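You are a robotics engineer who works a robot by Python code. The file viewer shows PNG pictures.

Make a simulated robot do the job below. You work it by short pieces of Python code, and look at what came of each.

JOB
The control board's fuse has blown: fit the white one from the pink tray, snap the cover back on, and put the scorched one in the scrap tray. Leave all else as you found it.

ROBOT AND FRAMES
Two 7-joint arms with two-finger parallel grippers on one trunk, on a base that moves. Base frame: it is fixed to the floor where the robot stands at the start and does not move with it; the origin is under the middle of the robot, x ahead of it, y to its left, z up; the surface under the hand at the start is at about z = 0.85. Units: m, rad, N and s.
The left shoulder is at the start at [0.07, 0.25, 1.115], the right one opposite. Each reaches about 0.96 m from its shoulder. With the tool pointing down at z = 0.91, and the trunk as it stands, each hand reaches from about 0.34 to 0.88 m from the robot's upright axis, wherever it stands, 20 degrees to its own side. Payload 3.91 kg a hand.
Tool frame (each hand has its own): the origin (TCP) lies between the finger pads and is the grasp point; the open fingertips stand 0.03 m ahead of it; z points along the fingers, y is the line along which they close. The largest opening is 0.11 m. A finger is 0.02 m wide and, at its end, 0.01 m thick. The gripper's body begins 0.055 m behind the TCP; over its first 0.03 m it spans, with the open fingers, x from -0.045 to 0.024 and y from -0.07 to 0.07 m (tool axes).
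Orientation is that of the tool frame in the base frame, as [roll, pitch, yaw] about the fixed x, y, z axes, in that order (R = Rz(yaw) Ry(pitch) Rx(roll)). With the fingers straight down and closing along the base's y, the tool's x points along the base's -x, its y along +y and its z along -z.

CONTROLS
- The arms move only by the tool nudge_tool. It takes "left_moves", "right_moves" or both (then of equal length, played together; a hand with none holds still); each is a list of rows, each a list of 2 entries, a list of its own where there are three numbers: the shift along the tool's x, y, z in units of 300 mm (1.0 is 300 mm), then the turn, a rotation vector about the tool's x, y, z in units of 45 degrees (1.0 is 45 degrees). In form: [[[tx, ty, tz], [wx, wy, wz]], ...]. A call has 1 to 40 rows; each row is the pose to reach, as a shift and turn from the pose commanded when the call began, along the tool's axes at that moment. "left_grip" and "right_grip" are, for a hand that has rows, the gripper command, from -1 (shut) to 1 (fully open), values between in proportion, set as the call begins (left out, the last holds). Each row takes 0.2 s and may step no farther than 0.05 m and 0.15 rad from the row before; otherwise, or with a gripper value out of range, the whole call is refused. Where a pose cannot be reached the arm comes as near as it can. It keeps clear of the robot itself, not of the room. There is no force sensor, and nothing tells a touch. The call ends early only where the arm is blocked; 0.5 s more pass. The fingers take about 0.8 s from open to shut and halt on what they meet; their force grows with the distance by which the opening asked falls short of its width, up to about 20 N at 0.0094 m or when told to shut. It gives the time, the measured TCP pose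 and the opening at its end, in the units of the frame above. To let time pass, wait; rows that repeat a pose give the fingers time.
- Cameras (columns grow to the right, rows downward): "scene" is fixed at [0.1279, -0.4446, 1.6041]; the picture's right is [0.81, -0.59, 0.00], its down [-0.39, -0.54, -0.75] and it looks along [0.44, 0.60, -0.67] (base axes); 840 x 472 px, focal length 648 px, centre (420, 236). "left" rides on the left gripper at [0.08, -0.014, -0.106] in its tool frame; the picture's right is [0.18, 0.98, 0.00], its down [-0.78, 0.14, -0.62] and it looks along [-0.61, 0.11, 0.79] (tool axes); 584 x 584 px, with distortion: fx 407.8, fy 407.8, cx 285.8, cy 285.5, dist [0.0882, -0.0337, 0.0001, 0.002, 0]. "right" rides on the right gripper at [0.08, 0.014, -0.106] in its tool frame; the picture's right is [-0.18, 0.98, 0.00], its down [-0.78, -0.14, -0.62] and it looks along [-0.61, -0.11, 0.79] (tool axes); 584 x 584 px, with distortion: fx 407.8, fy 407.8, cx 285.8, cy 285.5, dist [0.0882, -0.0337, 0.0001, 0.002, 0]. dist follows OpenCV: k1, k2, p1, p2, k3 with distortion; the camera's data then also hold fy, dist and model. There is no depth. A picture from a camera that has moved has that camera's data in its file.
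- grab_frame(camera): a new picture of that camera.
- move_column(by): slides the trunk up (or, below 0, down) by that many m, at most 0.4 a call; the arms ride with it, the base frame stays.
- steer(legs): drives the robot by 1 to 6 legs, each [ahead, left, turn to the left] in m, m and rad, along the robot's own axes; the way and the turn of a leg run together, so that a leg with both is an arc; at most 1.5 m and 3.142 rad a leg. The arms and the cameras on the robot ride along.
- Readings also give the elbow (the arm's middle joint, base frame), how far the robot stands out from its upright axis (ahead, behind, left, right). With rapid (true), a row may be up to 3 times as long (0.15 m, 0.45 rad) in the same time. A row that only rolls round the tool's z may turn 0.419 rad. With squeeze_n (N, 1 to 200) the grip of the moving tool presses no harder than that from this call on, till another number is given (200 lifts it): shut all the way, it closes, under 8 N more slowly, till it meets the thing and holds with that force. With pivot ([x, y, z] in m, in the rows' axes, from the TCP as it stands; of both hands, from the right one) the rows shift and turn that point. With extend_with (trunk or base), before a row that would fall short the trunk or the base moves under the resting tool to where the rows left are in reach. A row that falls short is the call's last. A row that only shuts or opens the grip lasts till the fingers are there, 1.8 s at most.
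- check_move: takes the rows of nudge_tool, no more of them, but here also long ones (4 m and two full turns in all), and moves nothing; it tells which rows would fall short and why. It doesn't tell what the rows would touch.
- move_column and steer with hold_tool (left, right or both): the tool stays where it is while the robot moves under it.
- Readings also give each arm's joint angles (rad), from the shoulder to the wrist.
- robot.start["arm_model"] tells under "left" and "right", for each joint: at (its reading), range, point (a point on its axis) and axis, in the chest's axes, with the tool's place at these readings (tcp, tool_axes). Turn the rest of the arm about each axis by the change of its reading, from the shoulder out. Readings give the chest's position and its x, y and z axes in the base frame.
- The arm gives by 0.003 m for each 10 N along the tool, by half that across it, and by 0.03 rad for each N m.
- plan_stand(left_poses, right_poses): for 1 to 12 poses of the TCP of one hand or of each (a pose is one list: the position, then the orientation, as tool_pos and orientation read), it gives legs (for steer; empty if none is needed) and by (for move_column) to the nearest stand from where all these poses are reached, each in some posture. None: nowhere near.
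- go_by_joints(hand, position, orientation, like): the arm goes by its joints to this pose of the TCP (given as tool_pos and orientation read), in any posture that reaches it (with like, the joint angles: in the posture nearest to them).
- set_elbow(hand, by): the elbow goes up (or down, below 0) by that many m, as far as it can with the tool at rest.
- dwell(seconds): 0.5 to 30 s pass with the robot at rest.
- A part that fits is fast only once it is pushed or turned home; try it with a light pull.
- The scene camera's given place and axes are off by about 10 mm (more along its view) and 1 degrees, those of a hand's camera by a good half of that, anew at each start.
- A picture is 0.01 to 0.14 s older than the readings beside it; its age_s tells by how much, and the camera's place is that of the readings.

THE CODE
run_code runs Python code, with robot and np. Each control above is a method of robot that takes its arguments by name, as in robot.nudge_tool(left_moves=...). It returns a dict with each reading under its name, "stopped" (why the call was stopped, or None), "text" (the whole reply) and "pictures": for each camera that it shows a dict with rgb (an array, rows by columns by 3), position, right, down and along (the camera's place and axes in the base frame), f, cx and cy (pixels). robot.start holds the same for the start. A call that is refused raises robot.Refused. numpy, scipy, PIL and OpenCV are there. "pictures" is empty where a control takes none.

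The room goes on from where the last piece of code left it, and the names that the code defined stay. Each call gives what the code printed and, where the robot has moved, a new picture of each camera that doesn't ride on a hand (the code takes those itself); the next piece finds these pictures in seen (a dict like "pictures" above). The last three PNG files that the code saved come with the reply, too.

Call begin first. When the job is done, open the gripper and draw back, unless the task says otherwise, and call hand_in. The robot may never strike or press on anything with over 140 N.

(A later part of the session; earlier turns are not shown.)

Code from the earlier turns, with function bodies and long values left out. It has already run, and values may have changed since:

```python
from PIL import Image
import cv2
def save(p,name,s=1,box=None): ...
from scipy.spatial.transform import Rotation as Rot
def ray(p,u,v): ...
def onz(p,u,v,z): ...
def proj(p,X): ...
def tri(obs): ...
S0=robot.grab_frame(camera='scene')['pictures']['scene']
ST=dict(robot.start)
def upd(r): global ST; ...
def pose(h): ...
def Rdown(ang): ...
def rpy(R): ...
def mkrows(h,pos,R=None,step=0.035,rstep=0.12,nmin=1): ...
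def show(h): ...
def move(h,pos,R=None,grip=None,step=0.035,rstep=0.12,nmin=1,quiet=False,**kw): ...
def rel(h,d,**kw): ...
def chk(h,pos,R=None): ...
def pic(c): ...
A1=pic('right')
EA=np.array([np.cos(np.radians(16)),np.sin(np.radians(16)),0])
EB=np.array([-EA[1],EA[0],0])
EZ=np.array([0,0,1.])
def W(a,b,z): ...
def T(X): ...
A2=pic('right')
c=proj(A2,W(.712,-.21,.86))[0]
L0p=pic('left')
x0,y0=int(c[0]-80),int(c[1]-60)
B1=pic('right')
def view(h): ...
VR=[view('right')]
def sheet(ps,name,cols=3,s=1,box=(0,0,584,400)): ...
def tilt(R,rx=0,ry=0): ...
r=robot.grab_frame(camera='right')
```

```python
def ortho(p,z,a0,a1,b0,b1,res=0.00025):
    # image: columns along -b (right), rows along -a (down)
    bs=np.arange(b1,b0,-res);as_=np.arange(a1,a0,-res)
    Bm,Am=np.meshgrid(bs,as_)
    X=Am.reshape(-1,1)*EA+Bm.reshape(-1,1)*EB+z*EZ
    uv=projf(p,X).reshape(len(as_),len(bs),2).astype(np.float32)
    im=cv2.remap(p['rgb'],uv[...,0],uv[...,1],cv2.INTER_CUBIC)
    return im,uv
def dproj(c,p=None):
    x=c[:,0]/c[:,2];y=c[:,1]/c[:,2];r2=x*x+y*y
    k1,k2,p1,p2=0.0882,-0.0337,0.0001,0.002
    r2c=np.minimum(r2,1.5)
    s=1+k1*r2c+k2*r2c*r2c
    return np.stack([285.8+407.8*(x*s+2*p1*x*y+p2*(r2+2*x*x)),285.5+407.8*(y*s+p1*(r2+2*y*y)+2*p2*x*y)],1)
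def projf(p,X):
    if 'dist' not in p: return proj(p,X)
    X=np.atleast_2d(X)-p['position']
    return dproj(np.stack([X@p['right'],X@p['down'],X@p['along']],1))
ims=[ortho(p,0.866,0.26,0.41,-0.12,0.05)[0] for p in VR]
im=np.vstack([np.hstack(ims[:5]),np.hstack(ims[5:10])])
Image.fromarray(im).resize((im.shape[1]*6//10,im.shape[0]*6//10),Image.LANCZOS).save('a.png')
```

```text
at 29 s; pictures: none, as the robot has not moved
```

View /workdir/runs/start0/a.png

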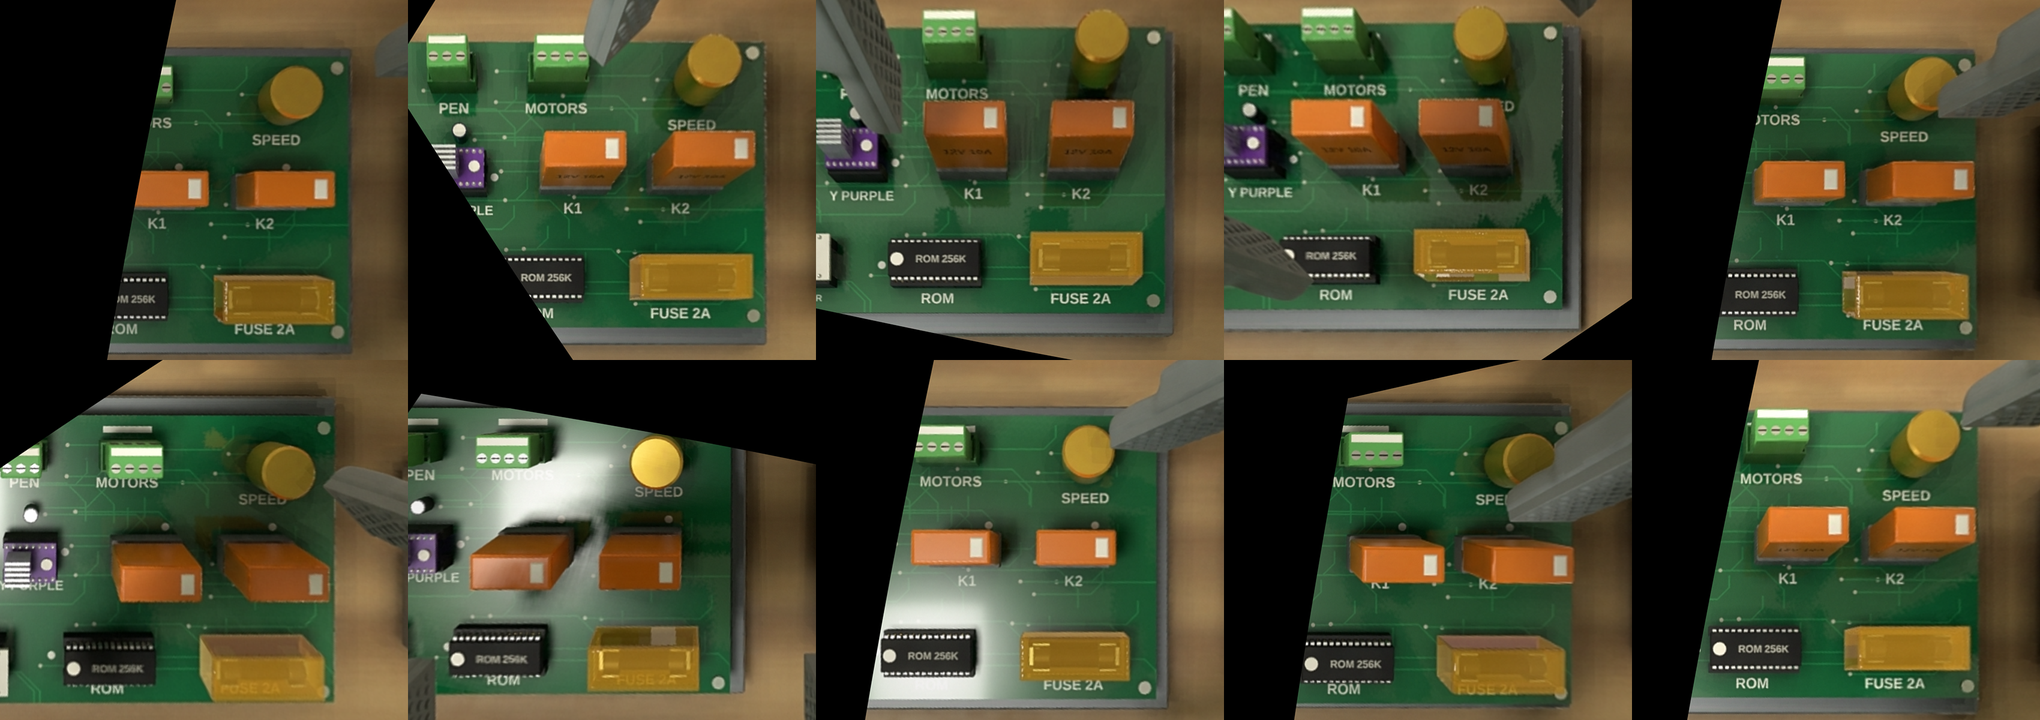

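```python
from scipy.optimize import least_squares
def camR(p): 
    M=np.stack([p['right'],p['down'],p['along']],1);u,s,vt=np.linalg.svd(M);return u@vt
def setcam(p,o,R):
    q=dict(p);q['position']=np.array(o);q['right'],q['down'],q['along']=R[:,0],R[:,1],R[:,2];return q
RES=0.0002
def patch(p,X,ha,hb):
    t=T(X);na=int(round(ha/RES));nb=int(round(hb/RES))
    Bm,Am=np.meshgrid(t[1]-np.arange(-nb,nb+1)*RES,t[0]-np.arange(-na,na+1)*RES)
    P=Am.reshape(-1,1)*EA+Bm.reshape(-1,1)*EB+t[2]*EZ
    uv=projf(p,P).reshape(2*na+1,2*nb+1,2).astype(np.float32)
    g=p['rgb'].astype(np.float32)
    g=0.5*g[...,0]+0.2*g[...,1]+0.3*g[...,2]
    return cv2.remap(g,uv[...,0],uv[...,1],cv2.INTER_CUBIC)
def find(p,X,tm,s):
    ha=(tm.shape[0]//2)*RES;hb=(tm.shape[1]//2)*RES
    uv=projf(p,X)[0]
    if not(-20<uv[0]<604 and -20<uv[1]<400): return None,0
    w=patch(p,X,ha+s,hb+s)
    m=cv2.matchTemplate(w,tm,cv2.TM_CCOEFF_NORMED)
    i,j=np.unravel_index(np.argmax(m),m.shape)
    if i in(0,m.shape[0]-1) or j in(0,m.shape[1]-1): return None,0
    di=0.5*(m[i-1,j]-m[i+1,j])/(m[i-1,j]-2*m[i,j]+m[i+1,j]-1e-9);dj=0.5*(m[i,j-1]-m[i,j+1])/(m[i,j-1]-2*m[i,j]+m[i,j+1]-1e-9)
    Y=X-(i+di-m.shape[0]//2)*RES*EA-(j+dj-m.shape[1]//2)*RES*EB
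    uv=projf(p,Y)[0]
    if not(6<uv[0]<578 and 6<uv[1]<400): return None,0
    return uv,float(m[i,j])
# features picked in view 1 / view 0 of the rectified sheet (0.6 scale, tile 408x360)
def fromtile(k,x,y,z):
    x-=408*(k%5);y-=360*(k//5)
    X=W(0.41-y/0.6*0.00025,0.05-x/0.6*0.00025,0.866)
    uv=projf(VR[k],X)[0];return uv,onz(VR[k],uv[0],uv[1],z)
spec={'scr1':(1,753,315,.866,4,4),'scr2':(1,752,53,.866,4,4),'FUSE':(1,667,314,.866,3.5,8),'2A':(1,702,314,.866,3.5,5),'K1':(1,573,209,.866,4,6),'K2':(1,680,209,.866,4,6),
 'MOT':(1,540,108,.866,3.5,7),'ORS':(1,573,108,.866,3.5,7),'PEN':(1,454,108,.866,3.5,7),'SPEED':(0,276,140,.866,3.5,11),'ROM':(2,937,299,.866,3.5,8),'256':(2,940,258,.872,3,10),'dot':(2,896,258,.872,3.5,3.5),
 'w1':(1,612,148,.895,4.5,4),'w2':(1,741,148,.895,4.5,4),'term':(1,561,56,.88,3,10),'YP':(2,860,196,.866,3.5,12)}
FE={}
for n,(k,x,y,z,ha,hb) in spec.items():
    uv,X=fromtile(k,x,y,z);FE[n]=dict(k=k,uv=uv,X=X,ha=ha/1000,hb=hb/1000);FE[n]['tm']=patch(VR[k],X,ha/1000,hb/1000)
def collect(views,s,thr,names=None):
    obs=[]
    for i,p in enumerate(views):
        for n,f in FE.items():
            if names and n not in names: continue
            uv,sc=find(p,f['X'],f['tm'],s)
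            if uv is not None and sc>thr: obs.append((i,n,uv,sc))
    return obs
obs=collect(VR,0.016,0.8,[n for n in FE if n not in('dot',)])
for i in range(len(VR)): print(i,[(n,round(sc,2)) for j,n,uv,sc in obs if j==i])
def BA(views,obs,sp=0.0005,sr=0.002,fixX=False):
    names=sorted({o[1] for o in obs});N=len(views)
    vi=np.array([o[0] for o in obs]);fi=np.array([names.index(o[1]) for o in obs]);UV=np.array([o[2] for o in obs])
    O=np.array([p['position'] for p in views]);RR=np.array([camR(p) for p in views])
    X0=np.array([FE[n]['X'] for n in names])
    def cams(x):
        m=x[:6];d=x[6:6+6*N].reshape(N,6)
        Rn=Rot.from_rotvec(d[:,3:]).as_matrix()@RR
        tp=np.array([p['tp'] for p in views])
        On=tp+np.einsum('nij,nj->ni',Rot.from_rotvec(d[:,3:]).as_matrix(),O-tp)+d[:,:3]
        return On+Rn@m[:3],Rn@Rot.from_rotvec(m[3:]).as_matrix()
    def res(x):
        o,R=cams(x);dX=x[6+6*N:].reshape(-1,3);X=X0+dX
        c=np.einsum('nji,nj->ni',R[vi],X[fi]-o[vi])
        e=(dproj(c)-UV).ravel()/0.25
        e=np.sign(e)*np.sqrt(4*np.log1p(e*e/4))
        d=x[6:6+6*N].reshape(N,6)
        return np.concatenate([e,(d[:,:3]/sp).ravel(),(d[:,3:]/sr).ravel(),x[:3]/0.006,x[3:6]/0.012,dX.ravel()/(1e-5 if fixX else 0.05)])
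    return names,X0,cams,res,vi,fi,UV
def solve(views,obs,x0=None,**kw):
    names,X0,cams,res,vi,fi,UV=BA(views,obs,**kw);N=len(views)
    x=np.zeros(6+6*N+3*len(names))
    if x0 is not None: x[:6+6*N]=x0[:6+6*N]
    s=least_squares(res,x,x_scale=0.001,max_nfev=200)
    o,R=cams(s.x);X=X0+s.x[6+6*N:].reshape(-1,3)
    e=np.linalg.norm(dproj(np.einsum('nji,nj->ni',R[vi],X[fi]-o[vi]))-UV,axis=1)
    return s,names,X,[setcam(p,o[i],R[i]) for i,p in enumerate(views)],e
s,names,X,VRc,e=solve(VR,obs)
print(s.x[:6],np.median(e),[(o[0],o[1],round(v,1)) for o,v in zip(obs,e) if v>1])
print(s.x[6:66].reshape(-1,6)*1000)
for n,x in zip(names,X): print(n,T(x))
```

```text
0 [('scr1', 0.92), ('scr2', 0.98), ('FUSE', 0.88), ('2A', 0.85), ('K1', 0.98), ('K2', 0.98), ('SPEED', 1.0), ('w1', 0.99), ('w2', 0.99)]
1 [('scr1', 1.0), ('scr2', 1.0), ('FUSE', 1.0), ('2A', 1.0), ('K1', 1.0), ('K2', 1.0), ('MOT', 1.0), ('ORS', 1.0), ('PEN', 1.0), ('256', 0.97), ('w1', 1.0), ('w2', 1.0), ('term', 1.0)]
2 [('scr1', 0.98), ('scr2', 0.99), ('FUSE', 0.98), ('2A', 0.98), ('K1', 0.97), ('K2', 0.98), ('MOT', 0.91), ('ROM', 1.0), ('256', 1.0), ('w1', 0.98), ('w2', 0.98), ('term', 0.9), ('YP', 1.0)]
3 [('scr2', 0.99), ('FUSE', 0.96), ('2A', 0.97), ('K1', 0.94), ('K2', 0.96), ('MOT', 0.93), ('ORS', 0.93), ('PEN', 0.91), ('ROM', 0.96), ('256', 0.93), ('w1', 0.99), ('w2', 0.98), ('term', 0.88), ('YP', 0.94)]
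4 [('scr1', 0.92), ('scr2', 0.84), ('FUSE', 0.9), ('2A', 0.86), ('K1', 0.98), ('K2', 0.98), ('ORS', 0.96), ('SPEED', 0.97), ('ROM', 0.97), ('256', 0.96), ('w1', 0.99), ('w2', 0.99)]
5 [('scr2', 0.98), ('2A', 0.82), ('MOT', 0.81), ('ROM', 0.85), ('256', 0.9), ('w1', 0.98), ('w2', 0.98), ('term', 0.96)]
6 [('scr1', 0.99), ('PEN', 0.95), ('ROM', 0.87), ('256', 0.91), ('w1', 0.9), ('w2', 0.98)]
7 [('scr1', 0.99), ('FUSE', 0.92), ('2A', 0.88), ('K1', 0.83), ('K2', 0.98), ('MOT', 0.97), ('ORS', 0.96), ('SPEED', 0.96), ('256', 0.97), ('w1', 0.97), ('w2', 0.98)]
8 [('scr2', 0.88), ('MOT', 0.91), ('ORS', 0.97), ('256', 0.97), ('w1', 0.99), ('w2', 0.99), ('term', 0.9)]
9 [('scr1', 0.99), ('FUSE', 0.98), ('2A', 0.98), ('K1', 0.97), ('K2', 0.98), ('MOT', 0.95), ('ORS', 0.96), ('SPEED', 0.96), ('ROM', 0.97), ('256', 0.98), ('w1', 0.99), ('w2', 0.99), ('term', 0.94)]
[ 0.0041 -0.002  -0.0084 -0.0034  0.0003  0.0125] 0.05425799294376985 []
[[ 0.7511  0.6149 -0.4448  0.7646 -1.1573 -0.0126]
 [-0.362   0.8    -0.1585  0.1866  0.4577 -1.2788]
 [-0.3584 -0.745  -0.1136 -0.7095  0.1507  0.1462]
 [ 0.3278 -0.0285  0.0002  0.6613 -0.7549 -1.2058]
 [ 0.009  -0.9063  0.0195  0.1058 -0.7031 -0.6655]
 [-0.1126  0.2757 -0.4032  0.086   0.0685  1.2252]
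 [-0.867   0.0037  0.419  -0.6415  0.6212 -0.4167]
 [ 0.4458 -0.3334  0.5771  0.3702 -0.3064  0.5201]
 [-0.0266  0.0624  0.6361  0.187   1.1329  0.9665]
 [ 0.1962  0.2449 -0.5406 -0.2129  0.2962  0.1605]]
256 [0.295  0.0024 0.8801]
2A [ 0.2796 -0.0637  0.8702]
FUSE [ 0.2798 -0.0491  0.8703]
K1 [ 0.3243 -0.0103  0.8702]
K2 [ 0.3238 -0.0552  0.8702]
MOT [0.367  0.003  0.8703]
ORS [ 0.3668 -0.0108  0.8702]
PEN [0.3673 0.0392 0.8703]
ROM [0.2804 0.0055 0.8704]
SPEED [ 0.359  -0.0605  0.8702]
YP [0.3242 0.0376 0.8702]
scr1 [ 0.279  -0.0845  0.8713]
scr2 [ 0.3887 -0.0859  0.871 ]
term [ 0.3763 -0.0035  0.8924]
w1 [ 0.3376 -0.0197  0.9034]
w2 [ 0.3372 -0.0647  0.9034]
at 29 s; pictures: none, as the robot has not moved
```

```python
sR=s
for n,x in zip(names,X): FE[n]['X']=x
for n,f in FE.items():
    if n in names: f['tm']=patch(VRc[f['k']],f['X'],f['ha'],f['hb'])
del FE['dot']
J=s.jac;C=np.linalg.inv(J.T@J);print(np.sqrt(np.diag(C))[:6]*1000)
# nominal mount
o_n=np.mean([p['tR'].T@(p['position']-p['tp']) for p in VR],0);Rn=Rot.from_matrix([p['tR'].T@camR(p) for p in VR]).mean().as_matrix()
print(o_n,Rn.T)
NOM={'right':(np.array([0.08,0.0144,-0.1063]),Rn)}
def mount(h,m): 
    o,R=NOM[h];return o+R@m[:3],R@Rot.from_rotvec(m[3:]).as_matrix()
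MT={'right':mount('right',s.x[:6])};print(MT)
def toolcam(h,p): return setcam(p,*MT[h])
def overlay(p,lines,box,s,name,col=(255,0,0)):
    im=np.array(Image.fromarray(p['rgb']).crop(box).resize((int((box[2]-box[0])*s),int((box[3]-box[1])*s)),Image.BICUBIC))
    for L in lines:
        uv=(projf(p,np.array(L))+0.5-np.array(box[:2]))*s-0.5
        if len(uv)==1: cv2.circle(im,tuple(int(round(v)) for v in uv[0]),3,col,1,cv2.LINE_AA)
        else: cv2.polylines(im,[np.round(uv*16).astype(np.int32)],False,col,1,cv2.LINE_AA,4)
    if name: Image.fromarray(im).save(name)
    return im
def fingers(g): 
    return [[[.01,sg*g/2,0],[.01,sg*g/2,.03],[-.01,sg*g/2,.03],[-.01,sg*g/2,0]] for sg in(-1,1)]
q=toolcam('right',A2)
i1=overlay(q,fingers(.11),(50,220,190,360),6,None);i2=overlay(q,fingers(.11),(390,170,530,310),6,None)
Image.fromarray(np.hstack([i1,i2])).save('a.png')
move('right',W(0.30,-0.058,0.96),Rdown(16))
```

```text
[0.4532 0.7255 1.7835 1.2979 2.9443 3.7037]
[ 0.0794  0.015  -0.1066] [[-0.1786  0.9839  0.0009]
 [-0.7759 -0.1402 -0.6151]
 [-0.6051 -0.1106  0.7884]]
{'right': (array([ 0.0859,  0.0197, -0.1116]), array([[-0.1881, -0.7715, -0.6078],
       [ 0.9821, -0.1522, -0.1108],
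       [-0.007 , -0.6178,  0.7863]]))}
right pos [0.3058 0.0282 0.9587] yang 16.23 z [-0.0024  0.0024 -1.    ] gap 0.1101 j [1.663, 0.195, -1.494, 2.269, -1.442, 1.581, 0.223] stopped None
at 30 s; pictures: scene, a.png
```

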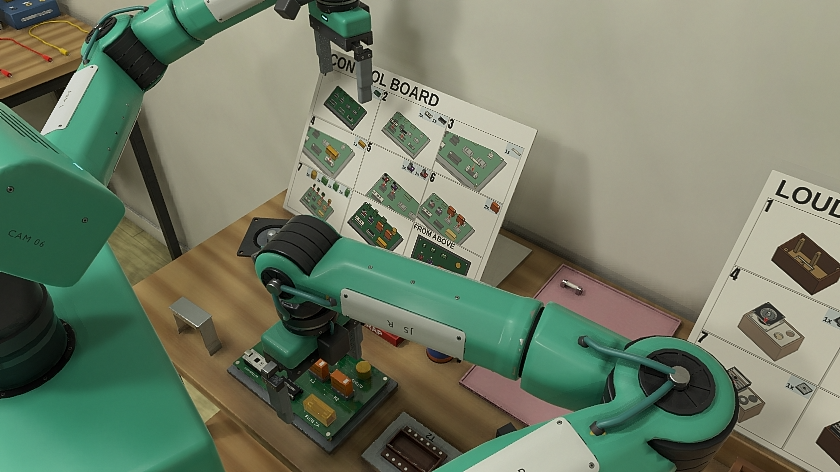

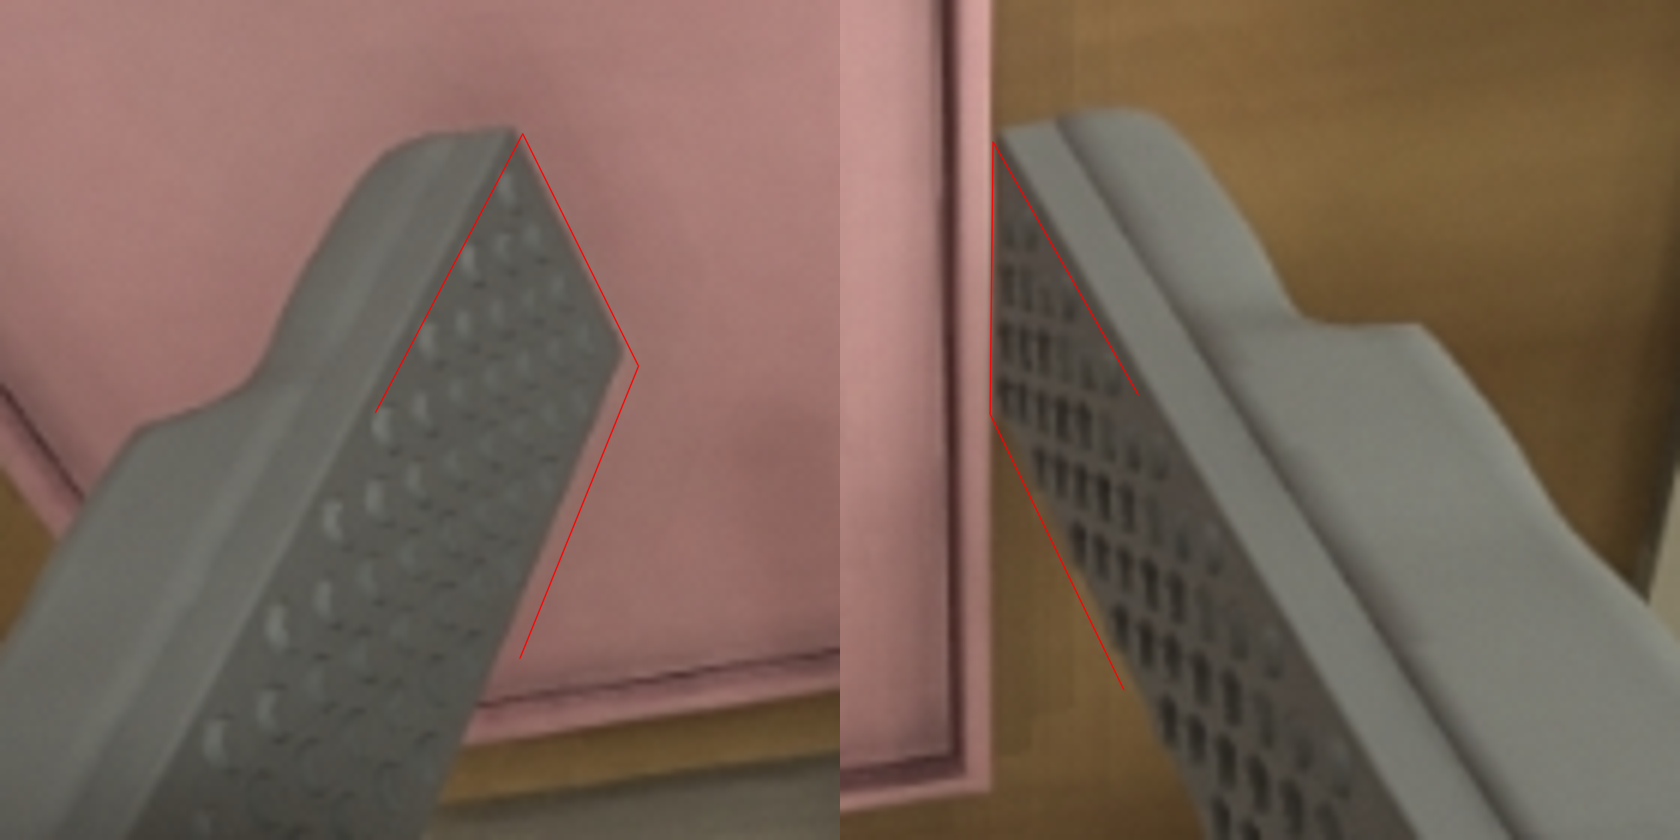

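```python
def g2c(gap): return float(np.clip(gap/0.055-1,-1,1))
def grip(h,gap,n=1,**kw):
    r=upd(robot.nudge_tool(**{h+'_moves':[[[0,0,0],[0,0,0]]]*n,h+'_grip':g2c(gap)},**kw));print('gap',ST[h+'_finger_gap'],r['stopped']);return r
FG=[]
for g in [0.04,0.016,0.0]:
    grip('right',g);FG.append(view('right'))
ims=[overlay(toolcam('right',p),fingers(p['gap']),(200,180,360,320),4,None) for p in FG]
Image.fromarray(np.hstack(ims)).save('a.png')
grip('right',0.04)
```

```text
gap 0.0399 None
gap 0.0159 None
gap 0.0001 None
gap 0.0401 None
at 33 s; pictures: scene, a.png
```

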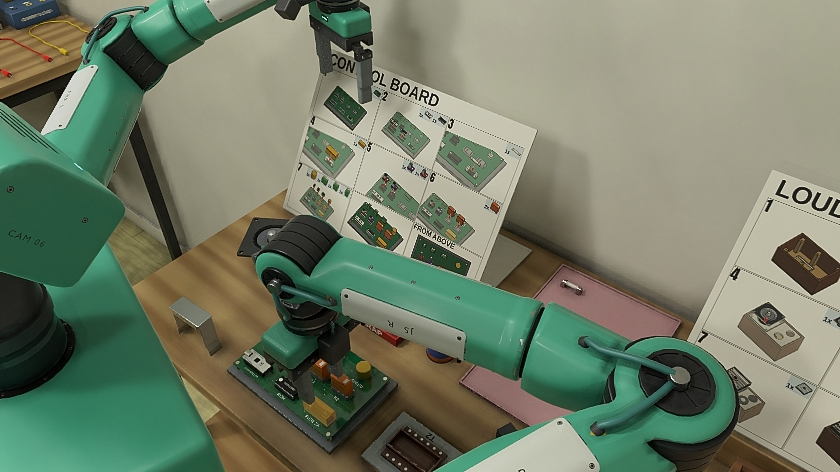

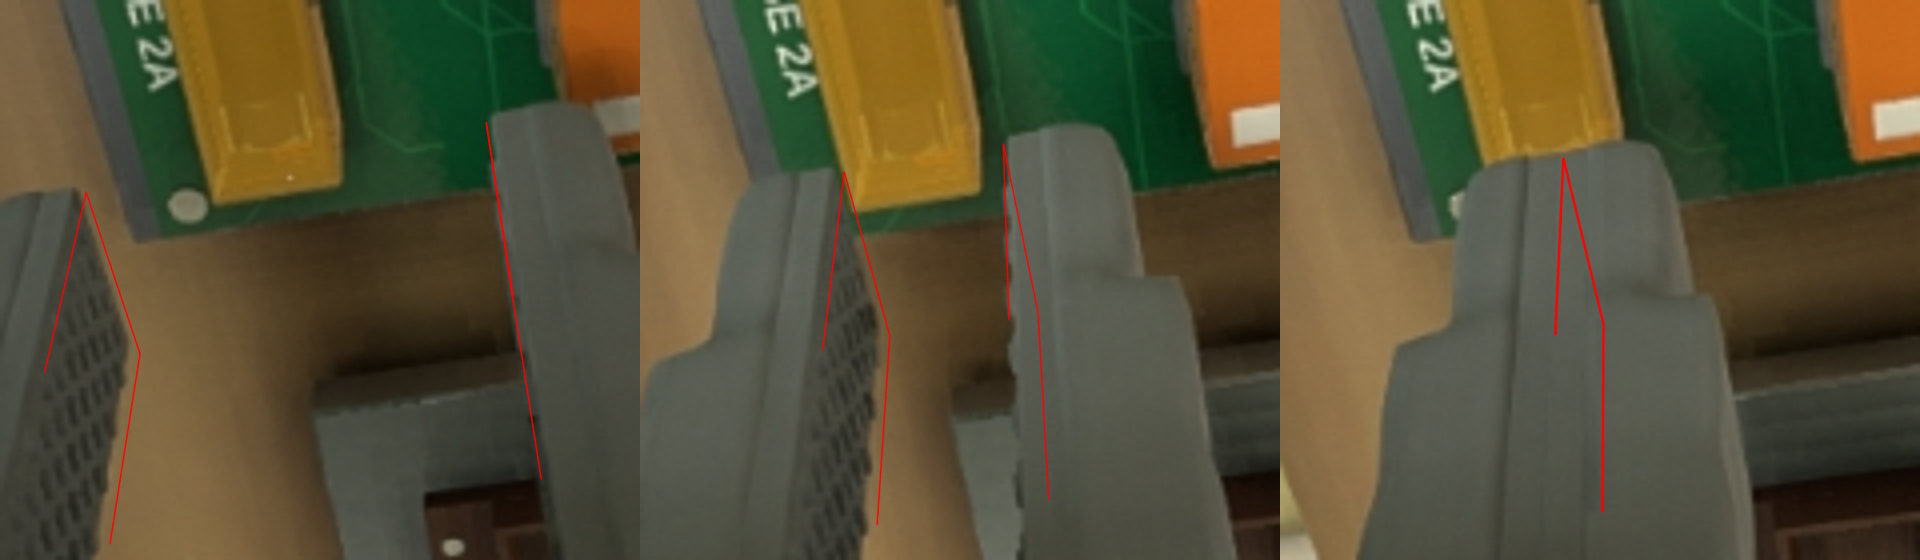

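```python
MT['right']=(MT['right'][0]+np.array([0,0.0003,0]),MT['right'][1])
ZB=0.8703
def box(a,b,ha,hb,z0,z1,ang=0):
    ca,sa=np.cos(np.radians(ang)),np.sin(np.radians(ang))
    c=[(a+ca*i*ha-sa*j*hb,b+sa*i*ha+ca*j*hb) for i,j in[(-1,-1),(1,-1),(1,1),(-1,1),(-1,-1)]]
    return [[W(x,y,z) for x,y in c] for z in(z0,z1)]+[[W(x,y,z0),W(x,y,z1)] for x,y in c[:4]]
def ovsheet(views,lines,X,half,s,name,cols=3):
    ims=[]
    for p in views:
        c=projf(p,X)[0];bx=(int(c[0]-half),int(c[1]-half),int(c[0]-half)+2*half,int(c[1]-half)+2*half)
        ims.append(overlay(p,lines,bx,s,None));print(bx,end=' ')
    while len(ims)%cols: ims.append(np.zeros_like(ims[0]))
    Image.fromarray(np.vstack([np.hstack(ims[i:i+cols]) for i in range(0,len(ims),cols)])).save(name)
ovsheet([VRc[i] for i in(1,2,3,4,6,7)],[],W(.295,-.055,.88),64,5,'a.png')
grip('right',0.04)
```

```text
(167, 91, 295, 219) (184, 54, 312, 182) (233, 74, 361, 202) (198, 126, 326, 254) (224, 150, 352, 278) (177, 125, 305, 253) gap 0.0401 None
at 33 s; pictures: scene, a.png
```

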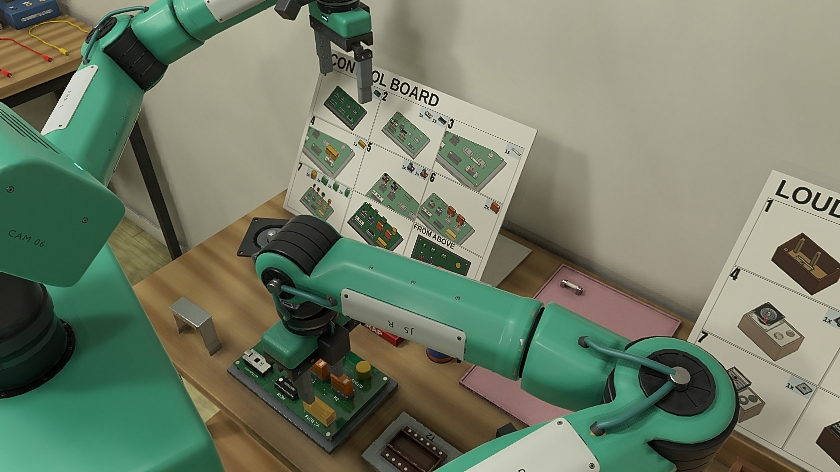

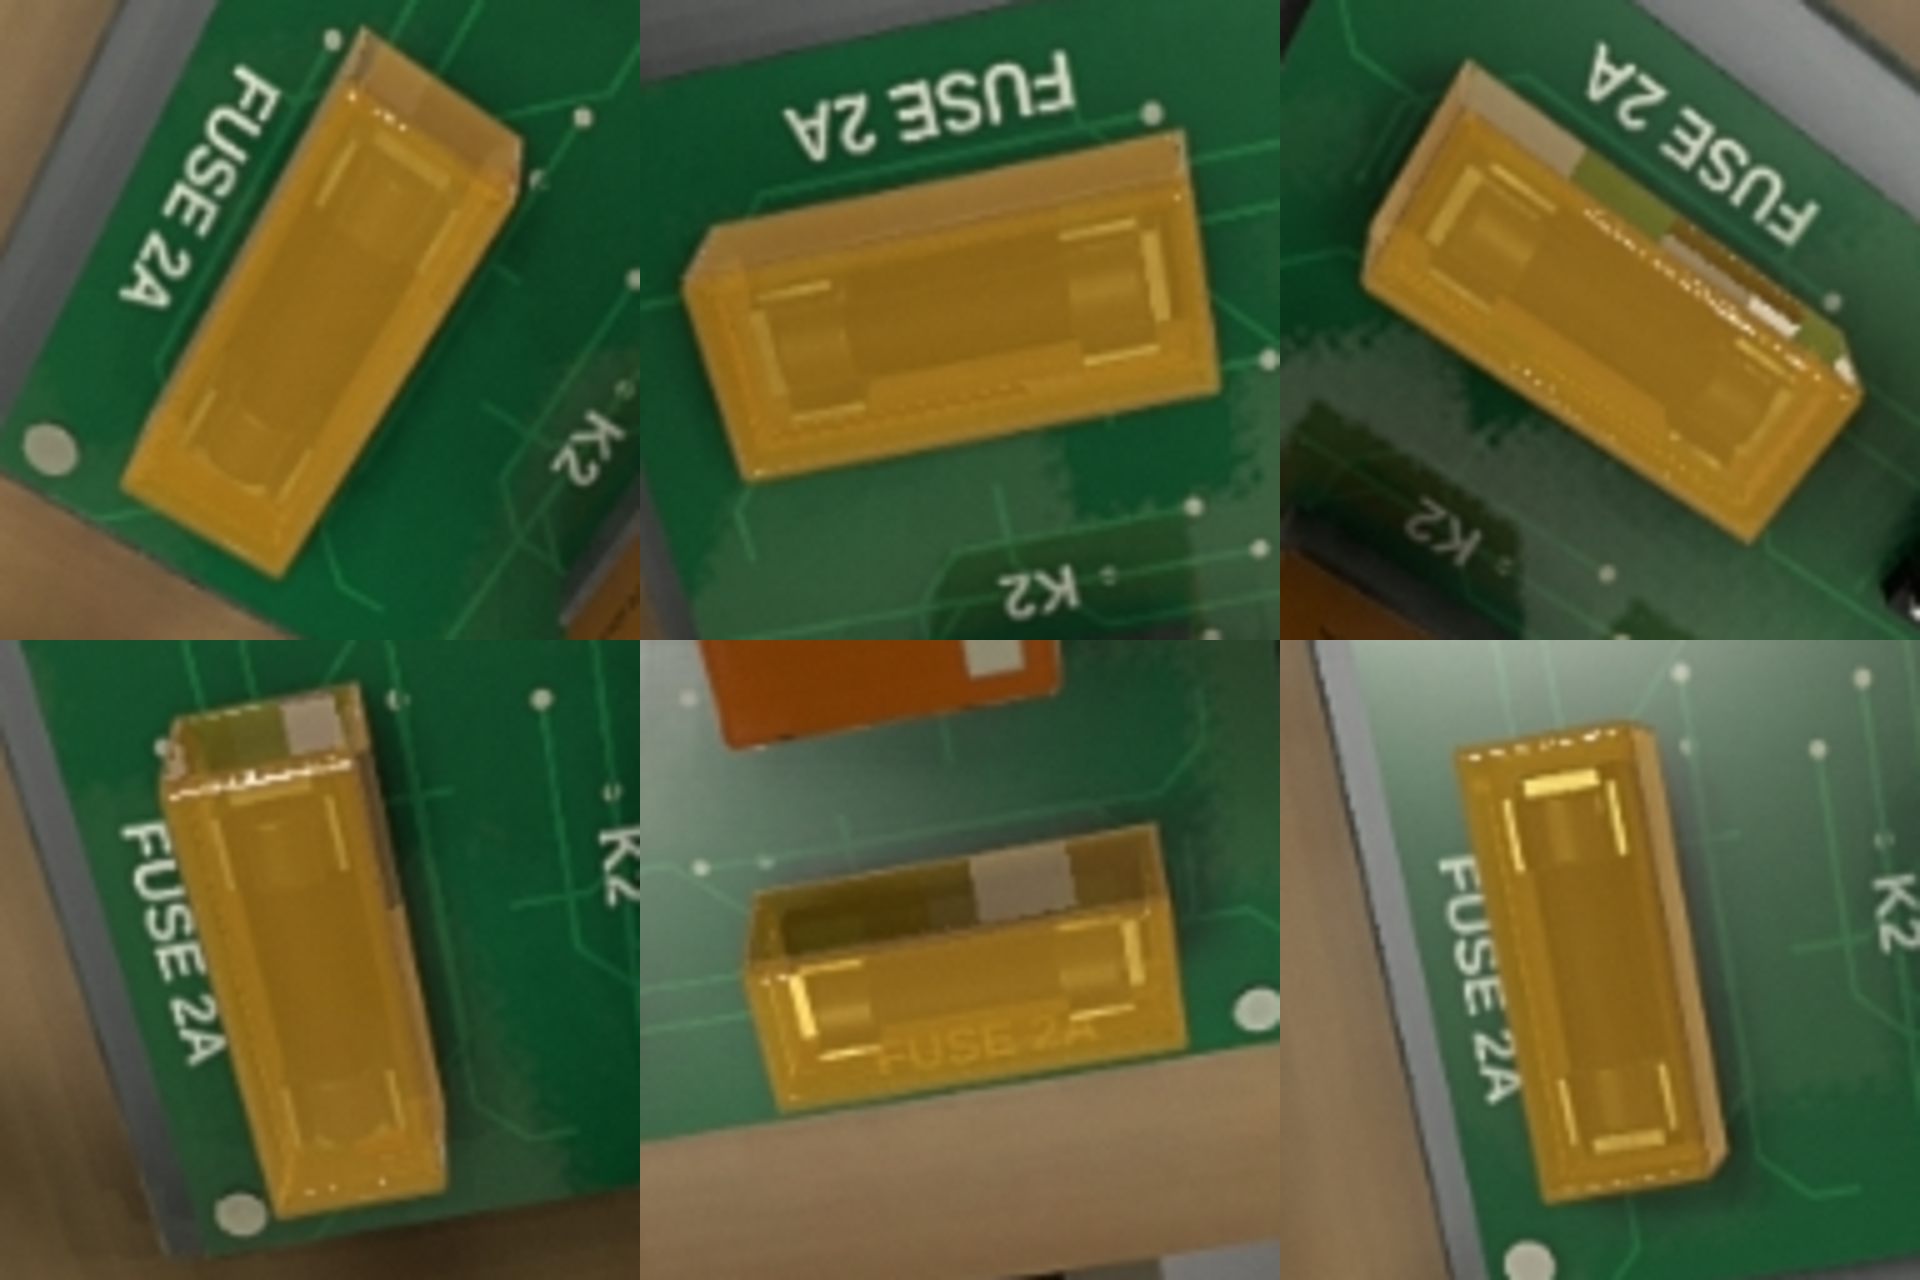

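```python
def px(bx,x,y,s=5,t=640): return np.array([bx[0]+(x%t+.5)/s-.5,bx[1]+(y%t+.5)/s-.5])
D={1:((167,91),[(-1,1,0,363,27),(1,1,0,522,140),(1,1,1,515,200),(1,-1,1,277,579),(-1,-1,1,120,487)]),
2:((184,54),[(-1,1,0,1184,129),(-1,-1,0,714,228),(-1,-1,1,683,283),(1,-1,1,748,483),(1,1,1,1220,391)]),
3:((233,74),[(-1,-1,0,1469,59),(1,-1,1,1362,284),(1,1,1,1749,545),(-1,1,1,1864,396)]),
4:((198,126),[(1,1,0,358,682),(-1,-1,1,277,1220),(1,-1,1,445,1187)]),
6:((224,150),[(1,-1,0,1157,823),(1,1,0,757,893),(-1,1,1,781,1111),(-1,-1,1,1187,1046)]),
7:((177,125),[(-1,1,1,1455,749),(-1,-1,1,1546,1203)])}
def rb(x):
    a,b,ha,hb,z0,z1,ang=x;ca,sa=np.cos(ang),np.sin(ang);e=[]
    for k,(bx,L) in D.items():
        for i,j,t,u,v in L:
            e.append(projf(VRc[k],W(a+ca*i*ha-sa*j*hb,b+sa*i*ha+ca*j*hb,z1 if t else z0))[0]-px(bx,u,v))
    return np.ravel(e)
sb=least_squares(rb,[.295,-.055,.008,.021,.87,.887,0],x_scale=.001);print(np.round(sb.x,5),np.degrees(sb.x[6]),np.abs(sb.fun).max())
COV=sb.x
# clip tops
for nm,o in dict(endp=[(2,(184,54),1157,275),(6,(224,150),802,1008),(7,(177,125),1562,782)],endm=[(2,(184,54),768,352),(6,(224,150),1134,953),(7,(177,125),1630,1141)],
  pm=[(2,(184,54),1098,229),(6,(224,150),849,1054),(7,(177,125),1514,835)],pp=[(2,(184,54),1122,353),(6,(224,150),832,966),(7,(177,125),1617,818)],
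  mm=[(2,(184,54),797,292),(6,(224,150),1101,1012),(7,(177,125),1568,1111)],mp=[(2,(184,54),828,414),(6,(224,150),1090,925),(7,(177,125),1668,1096)]).items():
    X,e=tri([(VRc[k],*px(bx,u,v)) for k,bx,u,v in o]);print(nm,T(X),e)
print(np.degrees(np.arctan2(*(FE['scr2']['X']-FE['scr1']['X'])[[1,0]])))
```

```text
[ 0.2942 -0.0549  0.0083  0.0213  0.8703  0.8874 -0.012 ] -0.6845548806449412 0.8228236005560916
endp [ 0.2943 -0.0375  0.8812] [0.14, 0.15, 0.24]
endm [ 0.2939 -0.0722  0.8811] [0.09, 0.14, 0.21]
pm [ 0.2892 -0.0415  0.8834] [0.08, 0.1, 0.17]
pp [ 0.2993 -0.0418  0.8829] [0.22, 0.23, 0.06]
mm [ 0.289  -0.068   0.8834] [0.2, 0.09, 0.11]
mp [ 0.2991 -0.0682  0.8836] [0.13, 0.16, 0.06]
15.258775046519956
at 33 s; pictures: none, as the robot has not moved
```

```python
MC={'right':sR.x[:6].copy()}
def corr(h,p):
    R=camR(p);m=MC[h]
    return setcam(p,p['position']+R@m[:3],R@Rot.from_rotvec(m[3:]).as_matrix())
def toolof(h,q):
    o,Rm=MT[h];Rt=camR(q)@Rm.T;return q['position']-Rt@o,Rt
def loc(h,p=None,s=0.003,thr=0.85,v=True):
    if p is None: p=view(h)
    q0=corr(h,p);q=q0;R0=camR(q0);tp,_=toolof(h,q0)
    def cam(x):
        dR=Rot.from_rotvec(x[3:]).as_matrix();return setcam(q0,tp+dR@(q0['position']-tp)+x[:3],dR@R0)
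    x=np.zeros(6);e=np.zeros(1);ob=[]
    for it in range(2):
        ob=collect([q],s if it==0 else 0.0015,thr)
        if len(ob)<2: break
        X=np.array([FE[o[1]]['X'] for o in ob]);UV=np.array([o[2] for o in ob])
        def res(x):
            e=(projf(cam(x),X)-UV).ravel()/0.2
            return np.concatenate([np.sign(e)*np.sqrt(4*np.log1p(e*e/4)),x[:3]/0.0007,x[3:]/0.002])
        x=least_squares(res,x,x_scale=.001).x;q=cam(x);e=np.linalg.norm(projf(q,X)-UV,axis=1)
    q['P'],q['R']=toolof(h,q)
    if v: print(h,'tool(a,b,z)',np.round(T(q['P'])*1000,2),'yang %.2f'%np.degrees(np.arctan2(q['R'][1,1],q['R'][0,1])),'ztilt(a,b) mrad',np.round(T(q['R'][:,2])[:2]*1000,1),'n',len(ob),'med %.2f max %.2f'%(np.median(e),e.max()),'corr',np.round(x*1000,1),'gap',ST[h+'_finger_gap'])
    return q
def goto(h,q,P,R,step=0.02,rstep=0.1,nmin=1,hold=0,**kw):
    # move from the pose estimated in q to P,R
    t=q['R'].T@(P-q['P']);w=Rot.from_matrix(q['R'].T@R).as_rotvec()
    n=max(nmin,int(np.ceil(np.linalg.norm(t)/step)),int(np.ceil(np.linalg.norm(w)/rstep)))
    rows=[[(t*(i/n)/0.3).tolist(),(w*(i/n)/(np.pi/4)).tolist()] for i in list(range(1,n+1))+[n]*hold]
    r=upd(robot.nudge_tool(**{h+'_moves':rows},**kw))
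    if r['stopped']: print(r['text'])
    return r
def tmove(h,d,n=1,hold=0,**kw):
    # shift along the tool's own axes, in m
    d=np.array(d,float)
    r=upd(robot.nudge_tool(**{h+'_moves':[[(d*(i/n)/0.3).tolist(),[0,0,0]] for i in list(range(1,n+1))+[n]*hold]},**kw))
    if r['stopped']: print(r['text'])
    return r
ANG=15.3;RB=Rdown(ANG);CA,CB=0.2942,-0.0549
grip('right',0.028)
q=loc('right')
for i in range(3):
    goto('right',q,W(CA,CB,0.925),RB);q=loc('right')
overlay(q,box(CA,CB,.0083,.0213,ZB,.8874,-.7),(120,60,440,380),3,'a.png');
```

```text
gap 0.028 None
right tool(a,b,z) [301.31 -59.03 959.33] yang 16.29 ztilt(a,b) mrad [-1.  6.] n 12 med 0.08 max 0.94 corr [-0.5  0.3 -0.8  0.9  0.5  2. ] gap 0.028
right tool(a,b,z) [294.1  -55.14 925.84] yang 15.31 ztilt(a,b) mrad [ 1.6 -3.4] n 10 med 0.13 max 0.69 corr [-0.1  0.7  0.6 -0.  -1.5  0.9] gap 0.028
right tool(a,b,z) [294.2  -54.48 924.74] yang 15.29 ztilt(a,b) mrad [ 2.5 -3. ] n 8 med 0.10 max 0.36 corr [-0.6  0.4  0.7 -0.1 -0.2  0.2] gap 0.028
right tool(a,b,z) [294.11 -55.39 925.2 ] yang 15.26 ztilt(a,b) mrad [-5.2  2.5] n 9 med 0.09 max 0.43 corr [-0.6 -0.2  0.3 -0.7 -0.4  0.8] gap 0.028
at 36 s; pictures: scene, a.png
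```

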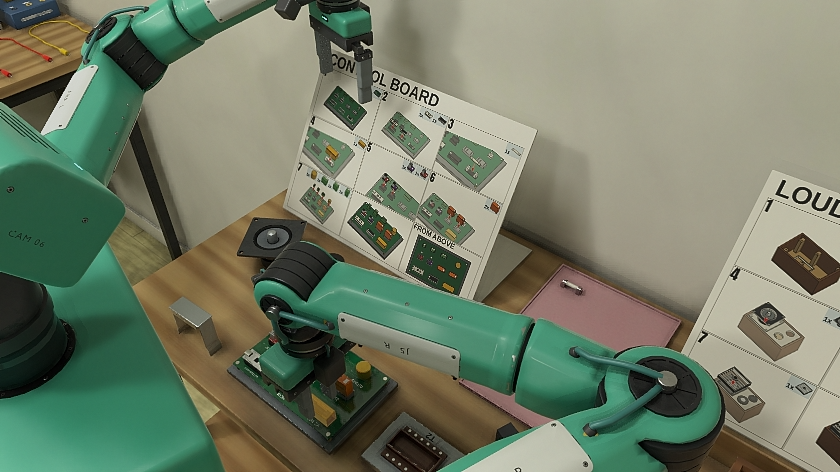

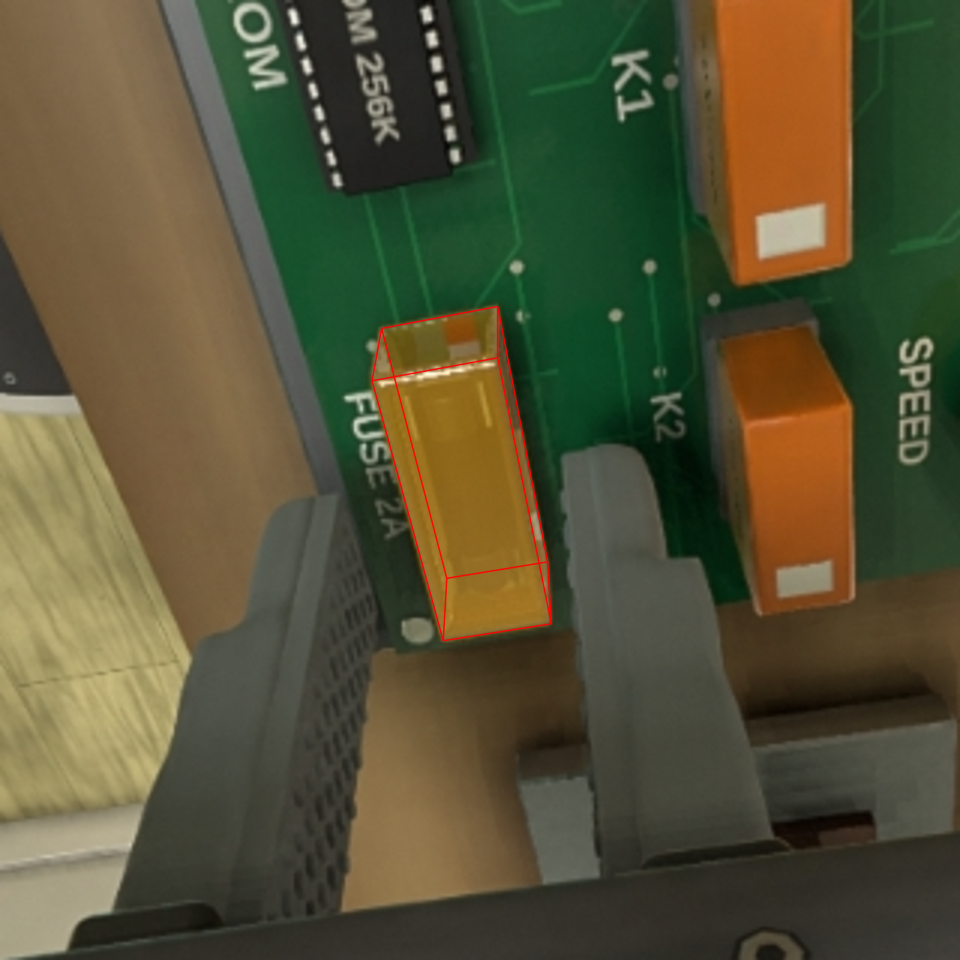

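```python
def addf(n,q,uv,z,ha,hb):
    X=onz(q,uv[0],uv[1],z);FE[n]=dict(X=X,ha=ha/1000,hb=hb/1000,tm=patch(q,X,ha/1000,hb/1000))
for i,(x,y) in enumerate([(517,267),(650,267),(616,315),(714,299),(671,81)]):
    addf('via%d'%i,q,px((120,60),x,y,3,960),ZB,1.8,1.8)
goto('right',q,W(CA,CB,0.9048),RB,nmin=3);q=loc('right')
overlay(q,box(CA,CB,.0083,.0213,ZB,.8874,-.7),(120,60,440,380),3,'a.png');
```

```text
right tool(a,b,z) [293.66 -54.49 905.33] yang 15.25 ztilt(a,b) mrad [4.3 0.8] n 14 med 0.09 max 0.51 corr [-0.6  0.5 -0.2  0.7 -1.7  0.2] gap 0.028
at 37 s; pictures: scene, a.png
```

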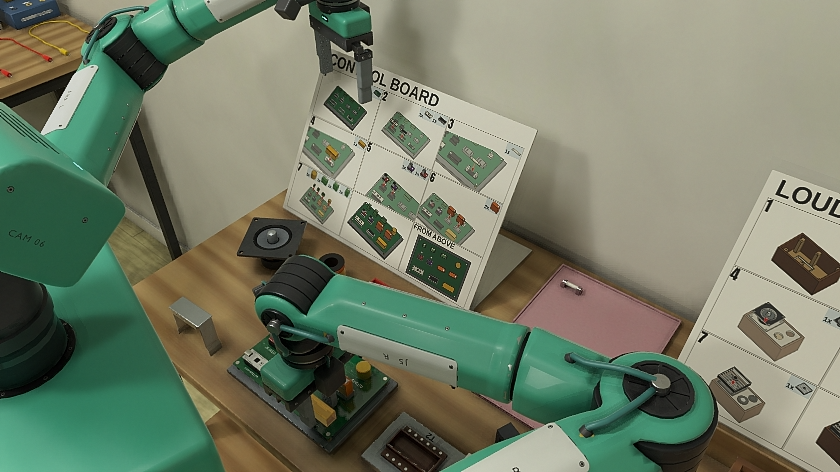

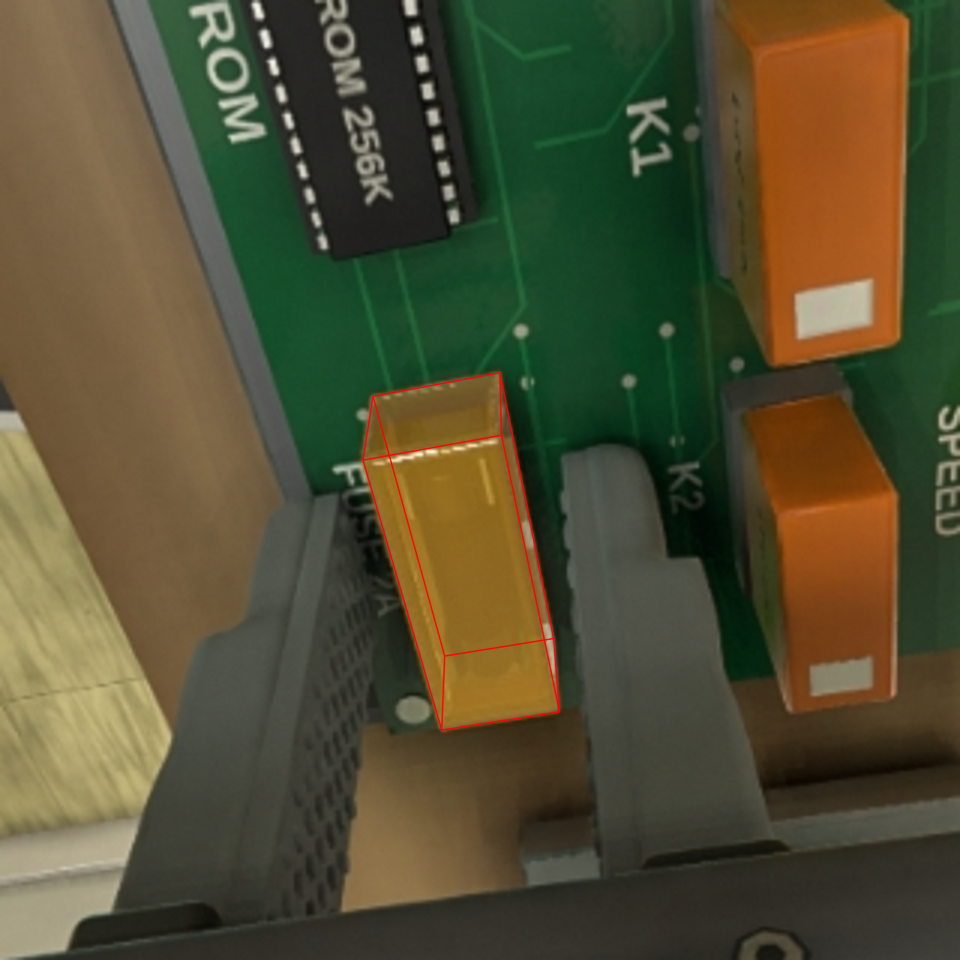

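```python
tmove('right',[0,0.0004,0]);q=loc('right')
QOPEN=q
grip('right',0.0,squeeze_n=18);q=loc('right');QHOME=q
overlay(q,box(CA,CB,.0083,.0213,ZB,.8874,-.7),(120,60,440,380),3,'a.png');
```

```text
right tool(a,b,z) [293.65 -54.87 905.33] yang 15.25 ztilt(a,b) mrad [4.2 0.9] n 13 med 0.10 max 0.55 corr [-0.6  0.5 -0.2  0.6 -1.6  0.1] gap 0.028
gap 0.0165 None
right tool(a,b,z) [294.05 -54.81 905.7 ] yang 15.35 ztilt(a,b) mrad [ 2.1 -2. ] n 15 med 0.09 max 0.60 corr [ 0.4 -0.2 -0.   0.  -0.8  1.4] gap 0.0165
at 38 s; pictures: scene, a.png
```

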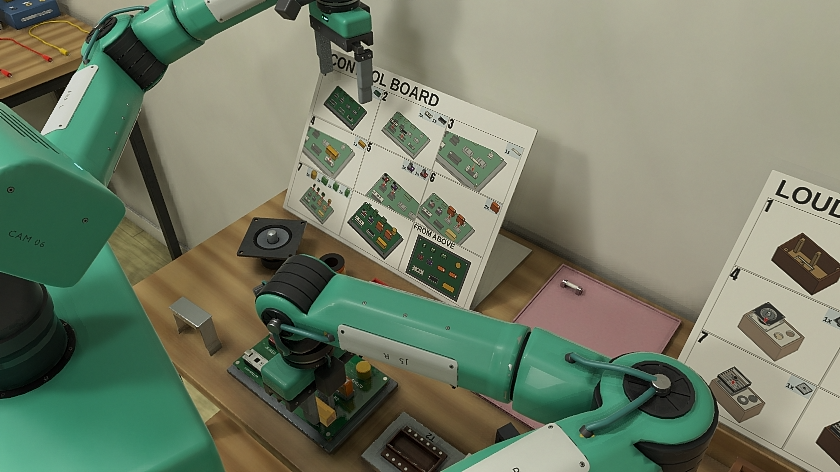

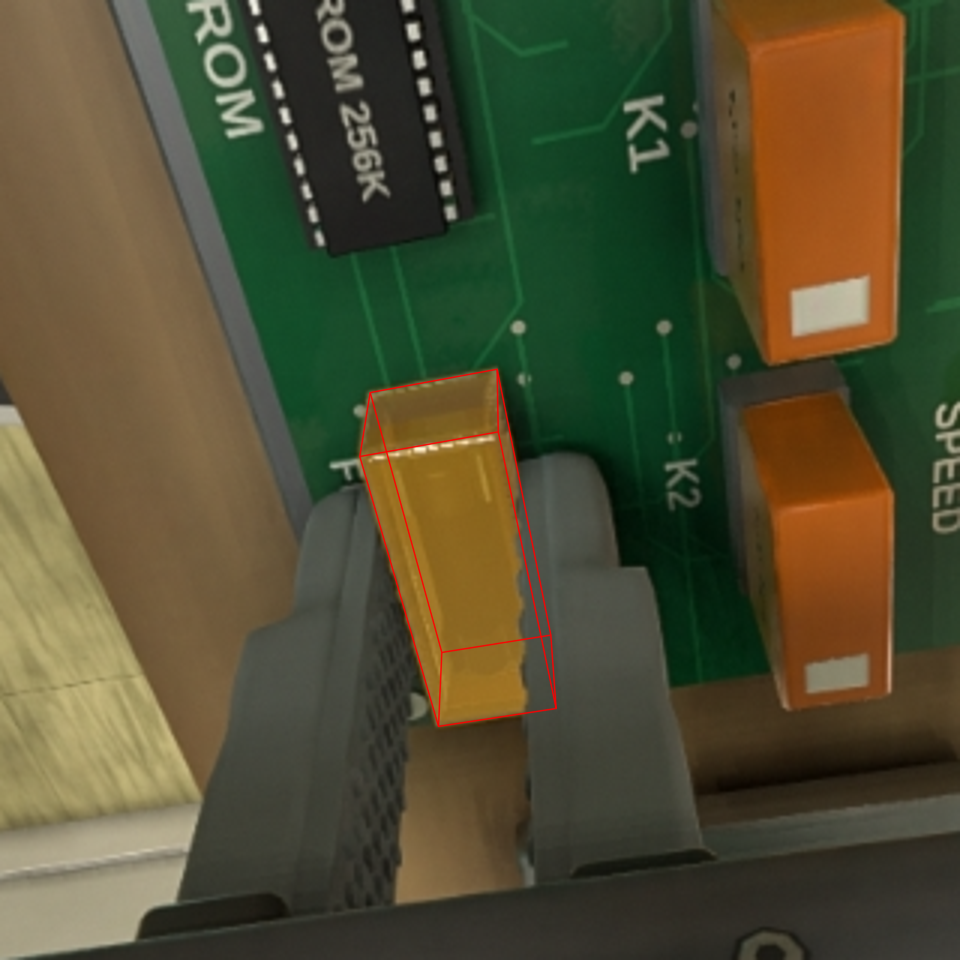

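```python
PS=[QHOME]
for dz in [0.002,0.002,0.002,0.003]:
    tmove('right',[0,0,-dz],n=2);q=loc('right');PS.append(q);print(T(pose('right')[0]))
def insheet(ps,lines,bx,s,name,cols=3):
    ims=[overlay(p,lines,bx,s,None) for p in ps]
    while len(ims)%cols: ims.append(np.zeros_like(ims[0]))
    Image.fromarray(np.vstack([np.hstack(ims[i:i+cols]) for i in range(0,len(ims),cols)])).save(name)
insheet(PS,box(CA,CB,.0083,.0213,ZB,.8874,-.7),(200,140,360,320),3.5,'a.png')
```

```text
right tool(a,b,z) [294.1  -54.84 905.7 ] yang 15.36 ztilt(a,b) mrad [ 1.  -1.2] n 15 med 0.10 max 0.63 corr [ 0.5 -0.3  0.   0.  -0.8  1.4] gap 0.0165
[ 0.2947 -0.0553  0.9062]
right tool(a,b,z) [295.08 -54.77 909.32] yang 15.37 ztilt(a,b) mrad [ 1.4 -2. ] n 15 med 0.07 max 0.50 corr [ 1.3 -0.  -0.2 -0.3 -0.7 -0.2] gap 0.0165
[ 0.2941 -0.0543  0.9105]
right tool(a,b,z) [293.79 -55.41 911.15] yang 15.32 ztilt(a,b) mrad [ 1.6 -2.4] n 14 med 0.07 max 0.43 corr [-0.8  0.1 -0.5 -0.4  0.9  1.4] gap 0.0165
[ 0.2928 -0.0549  0.9109]
right tool(a,b,z) [293.9  -55.   914.52] yang 15.35 ztilt(a,b) mrad [ 0.5 -2.3] n 14 med 0.11 max 0.49 corr [-0.6  1.2 -0.2 -0.3 -1.3 -0.3] gap 0.0165
[ 0.2938 -0.0542  0.9134]
at 41 s; pictures: scene, a.png
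```

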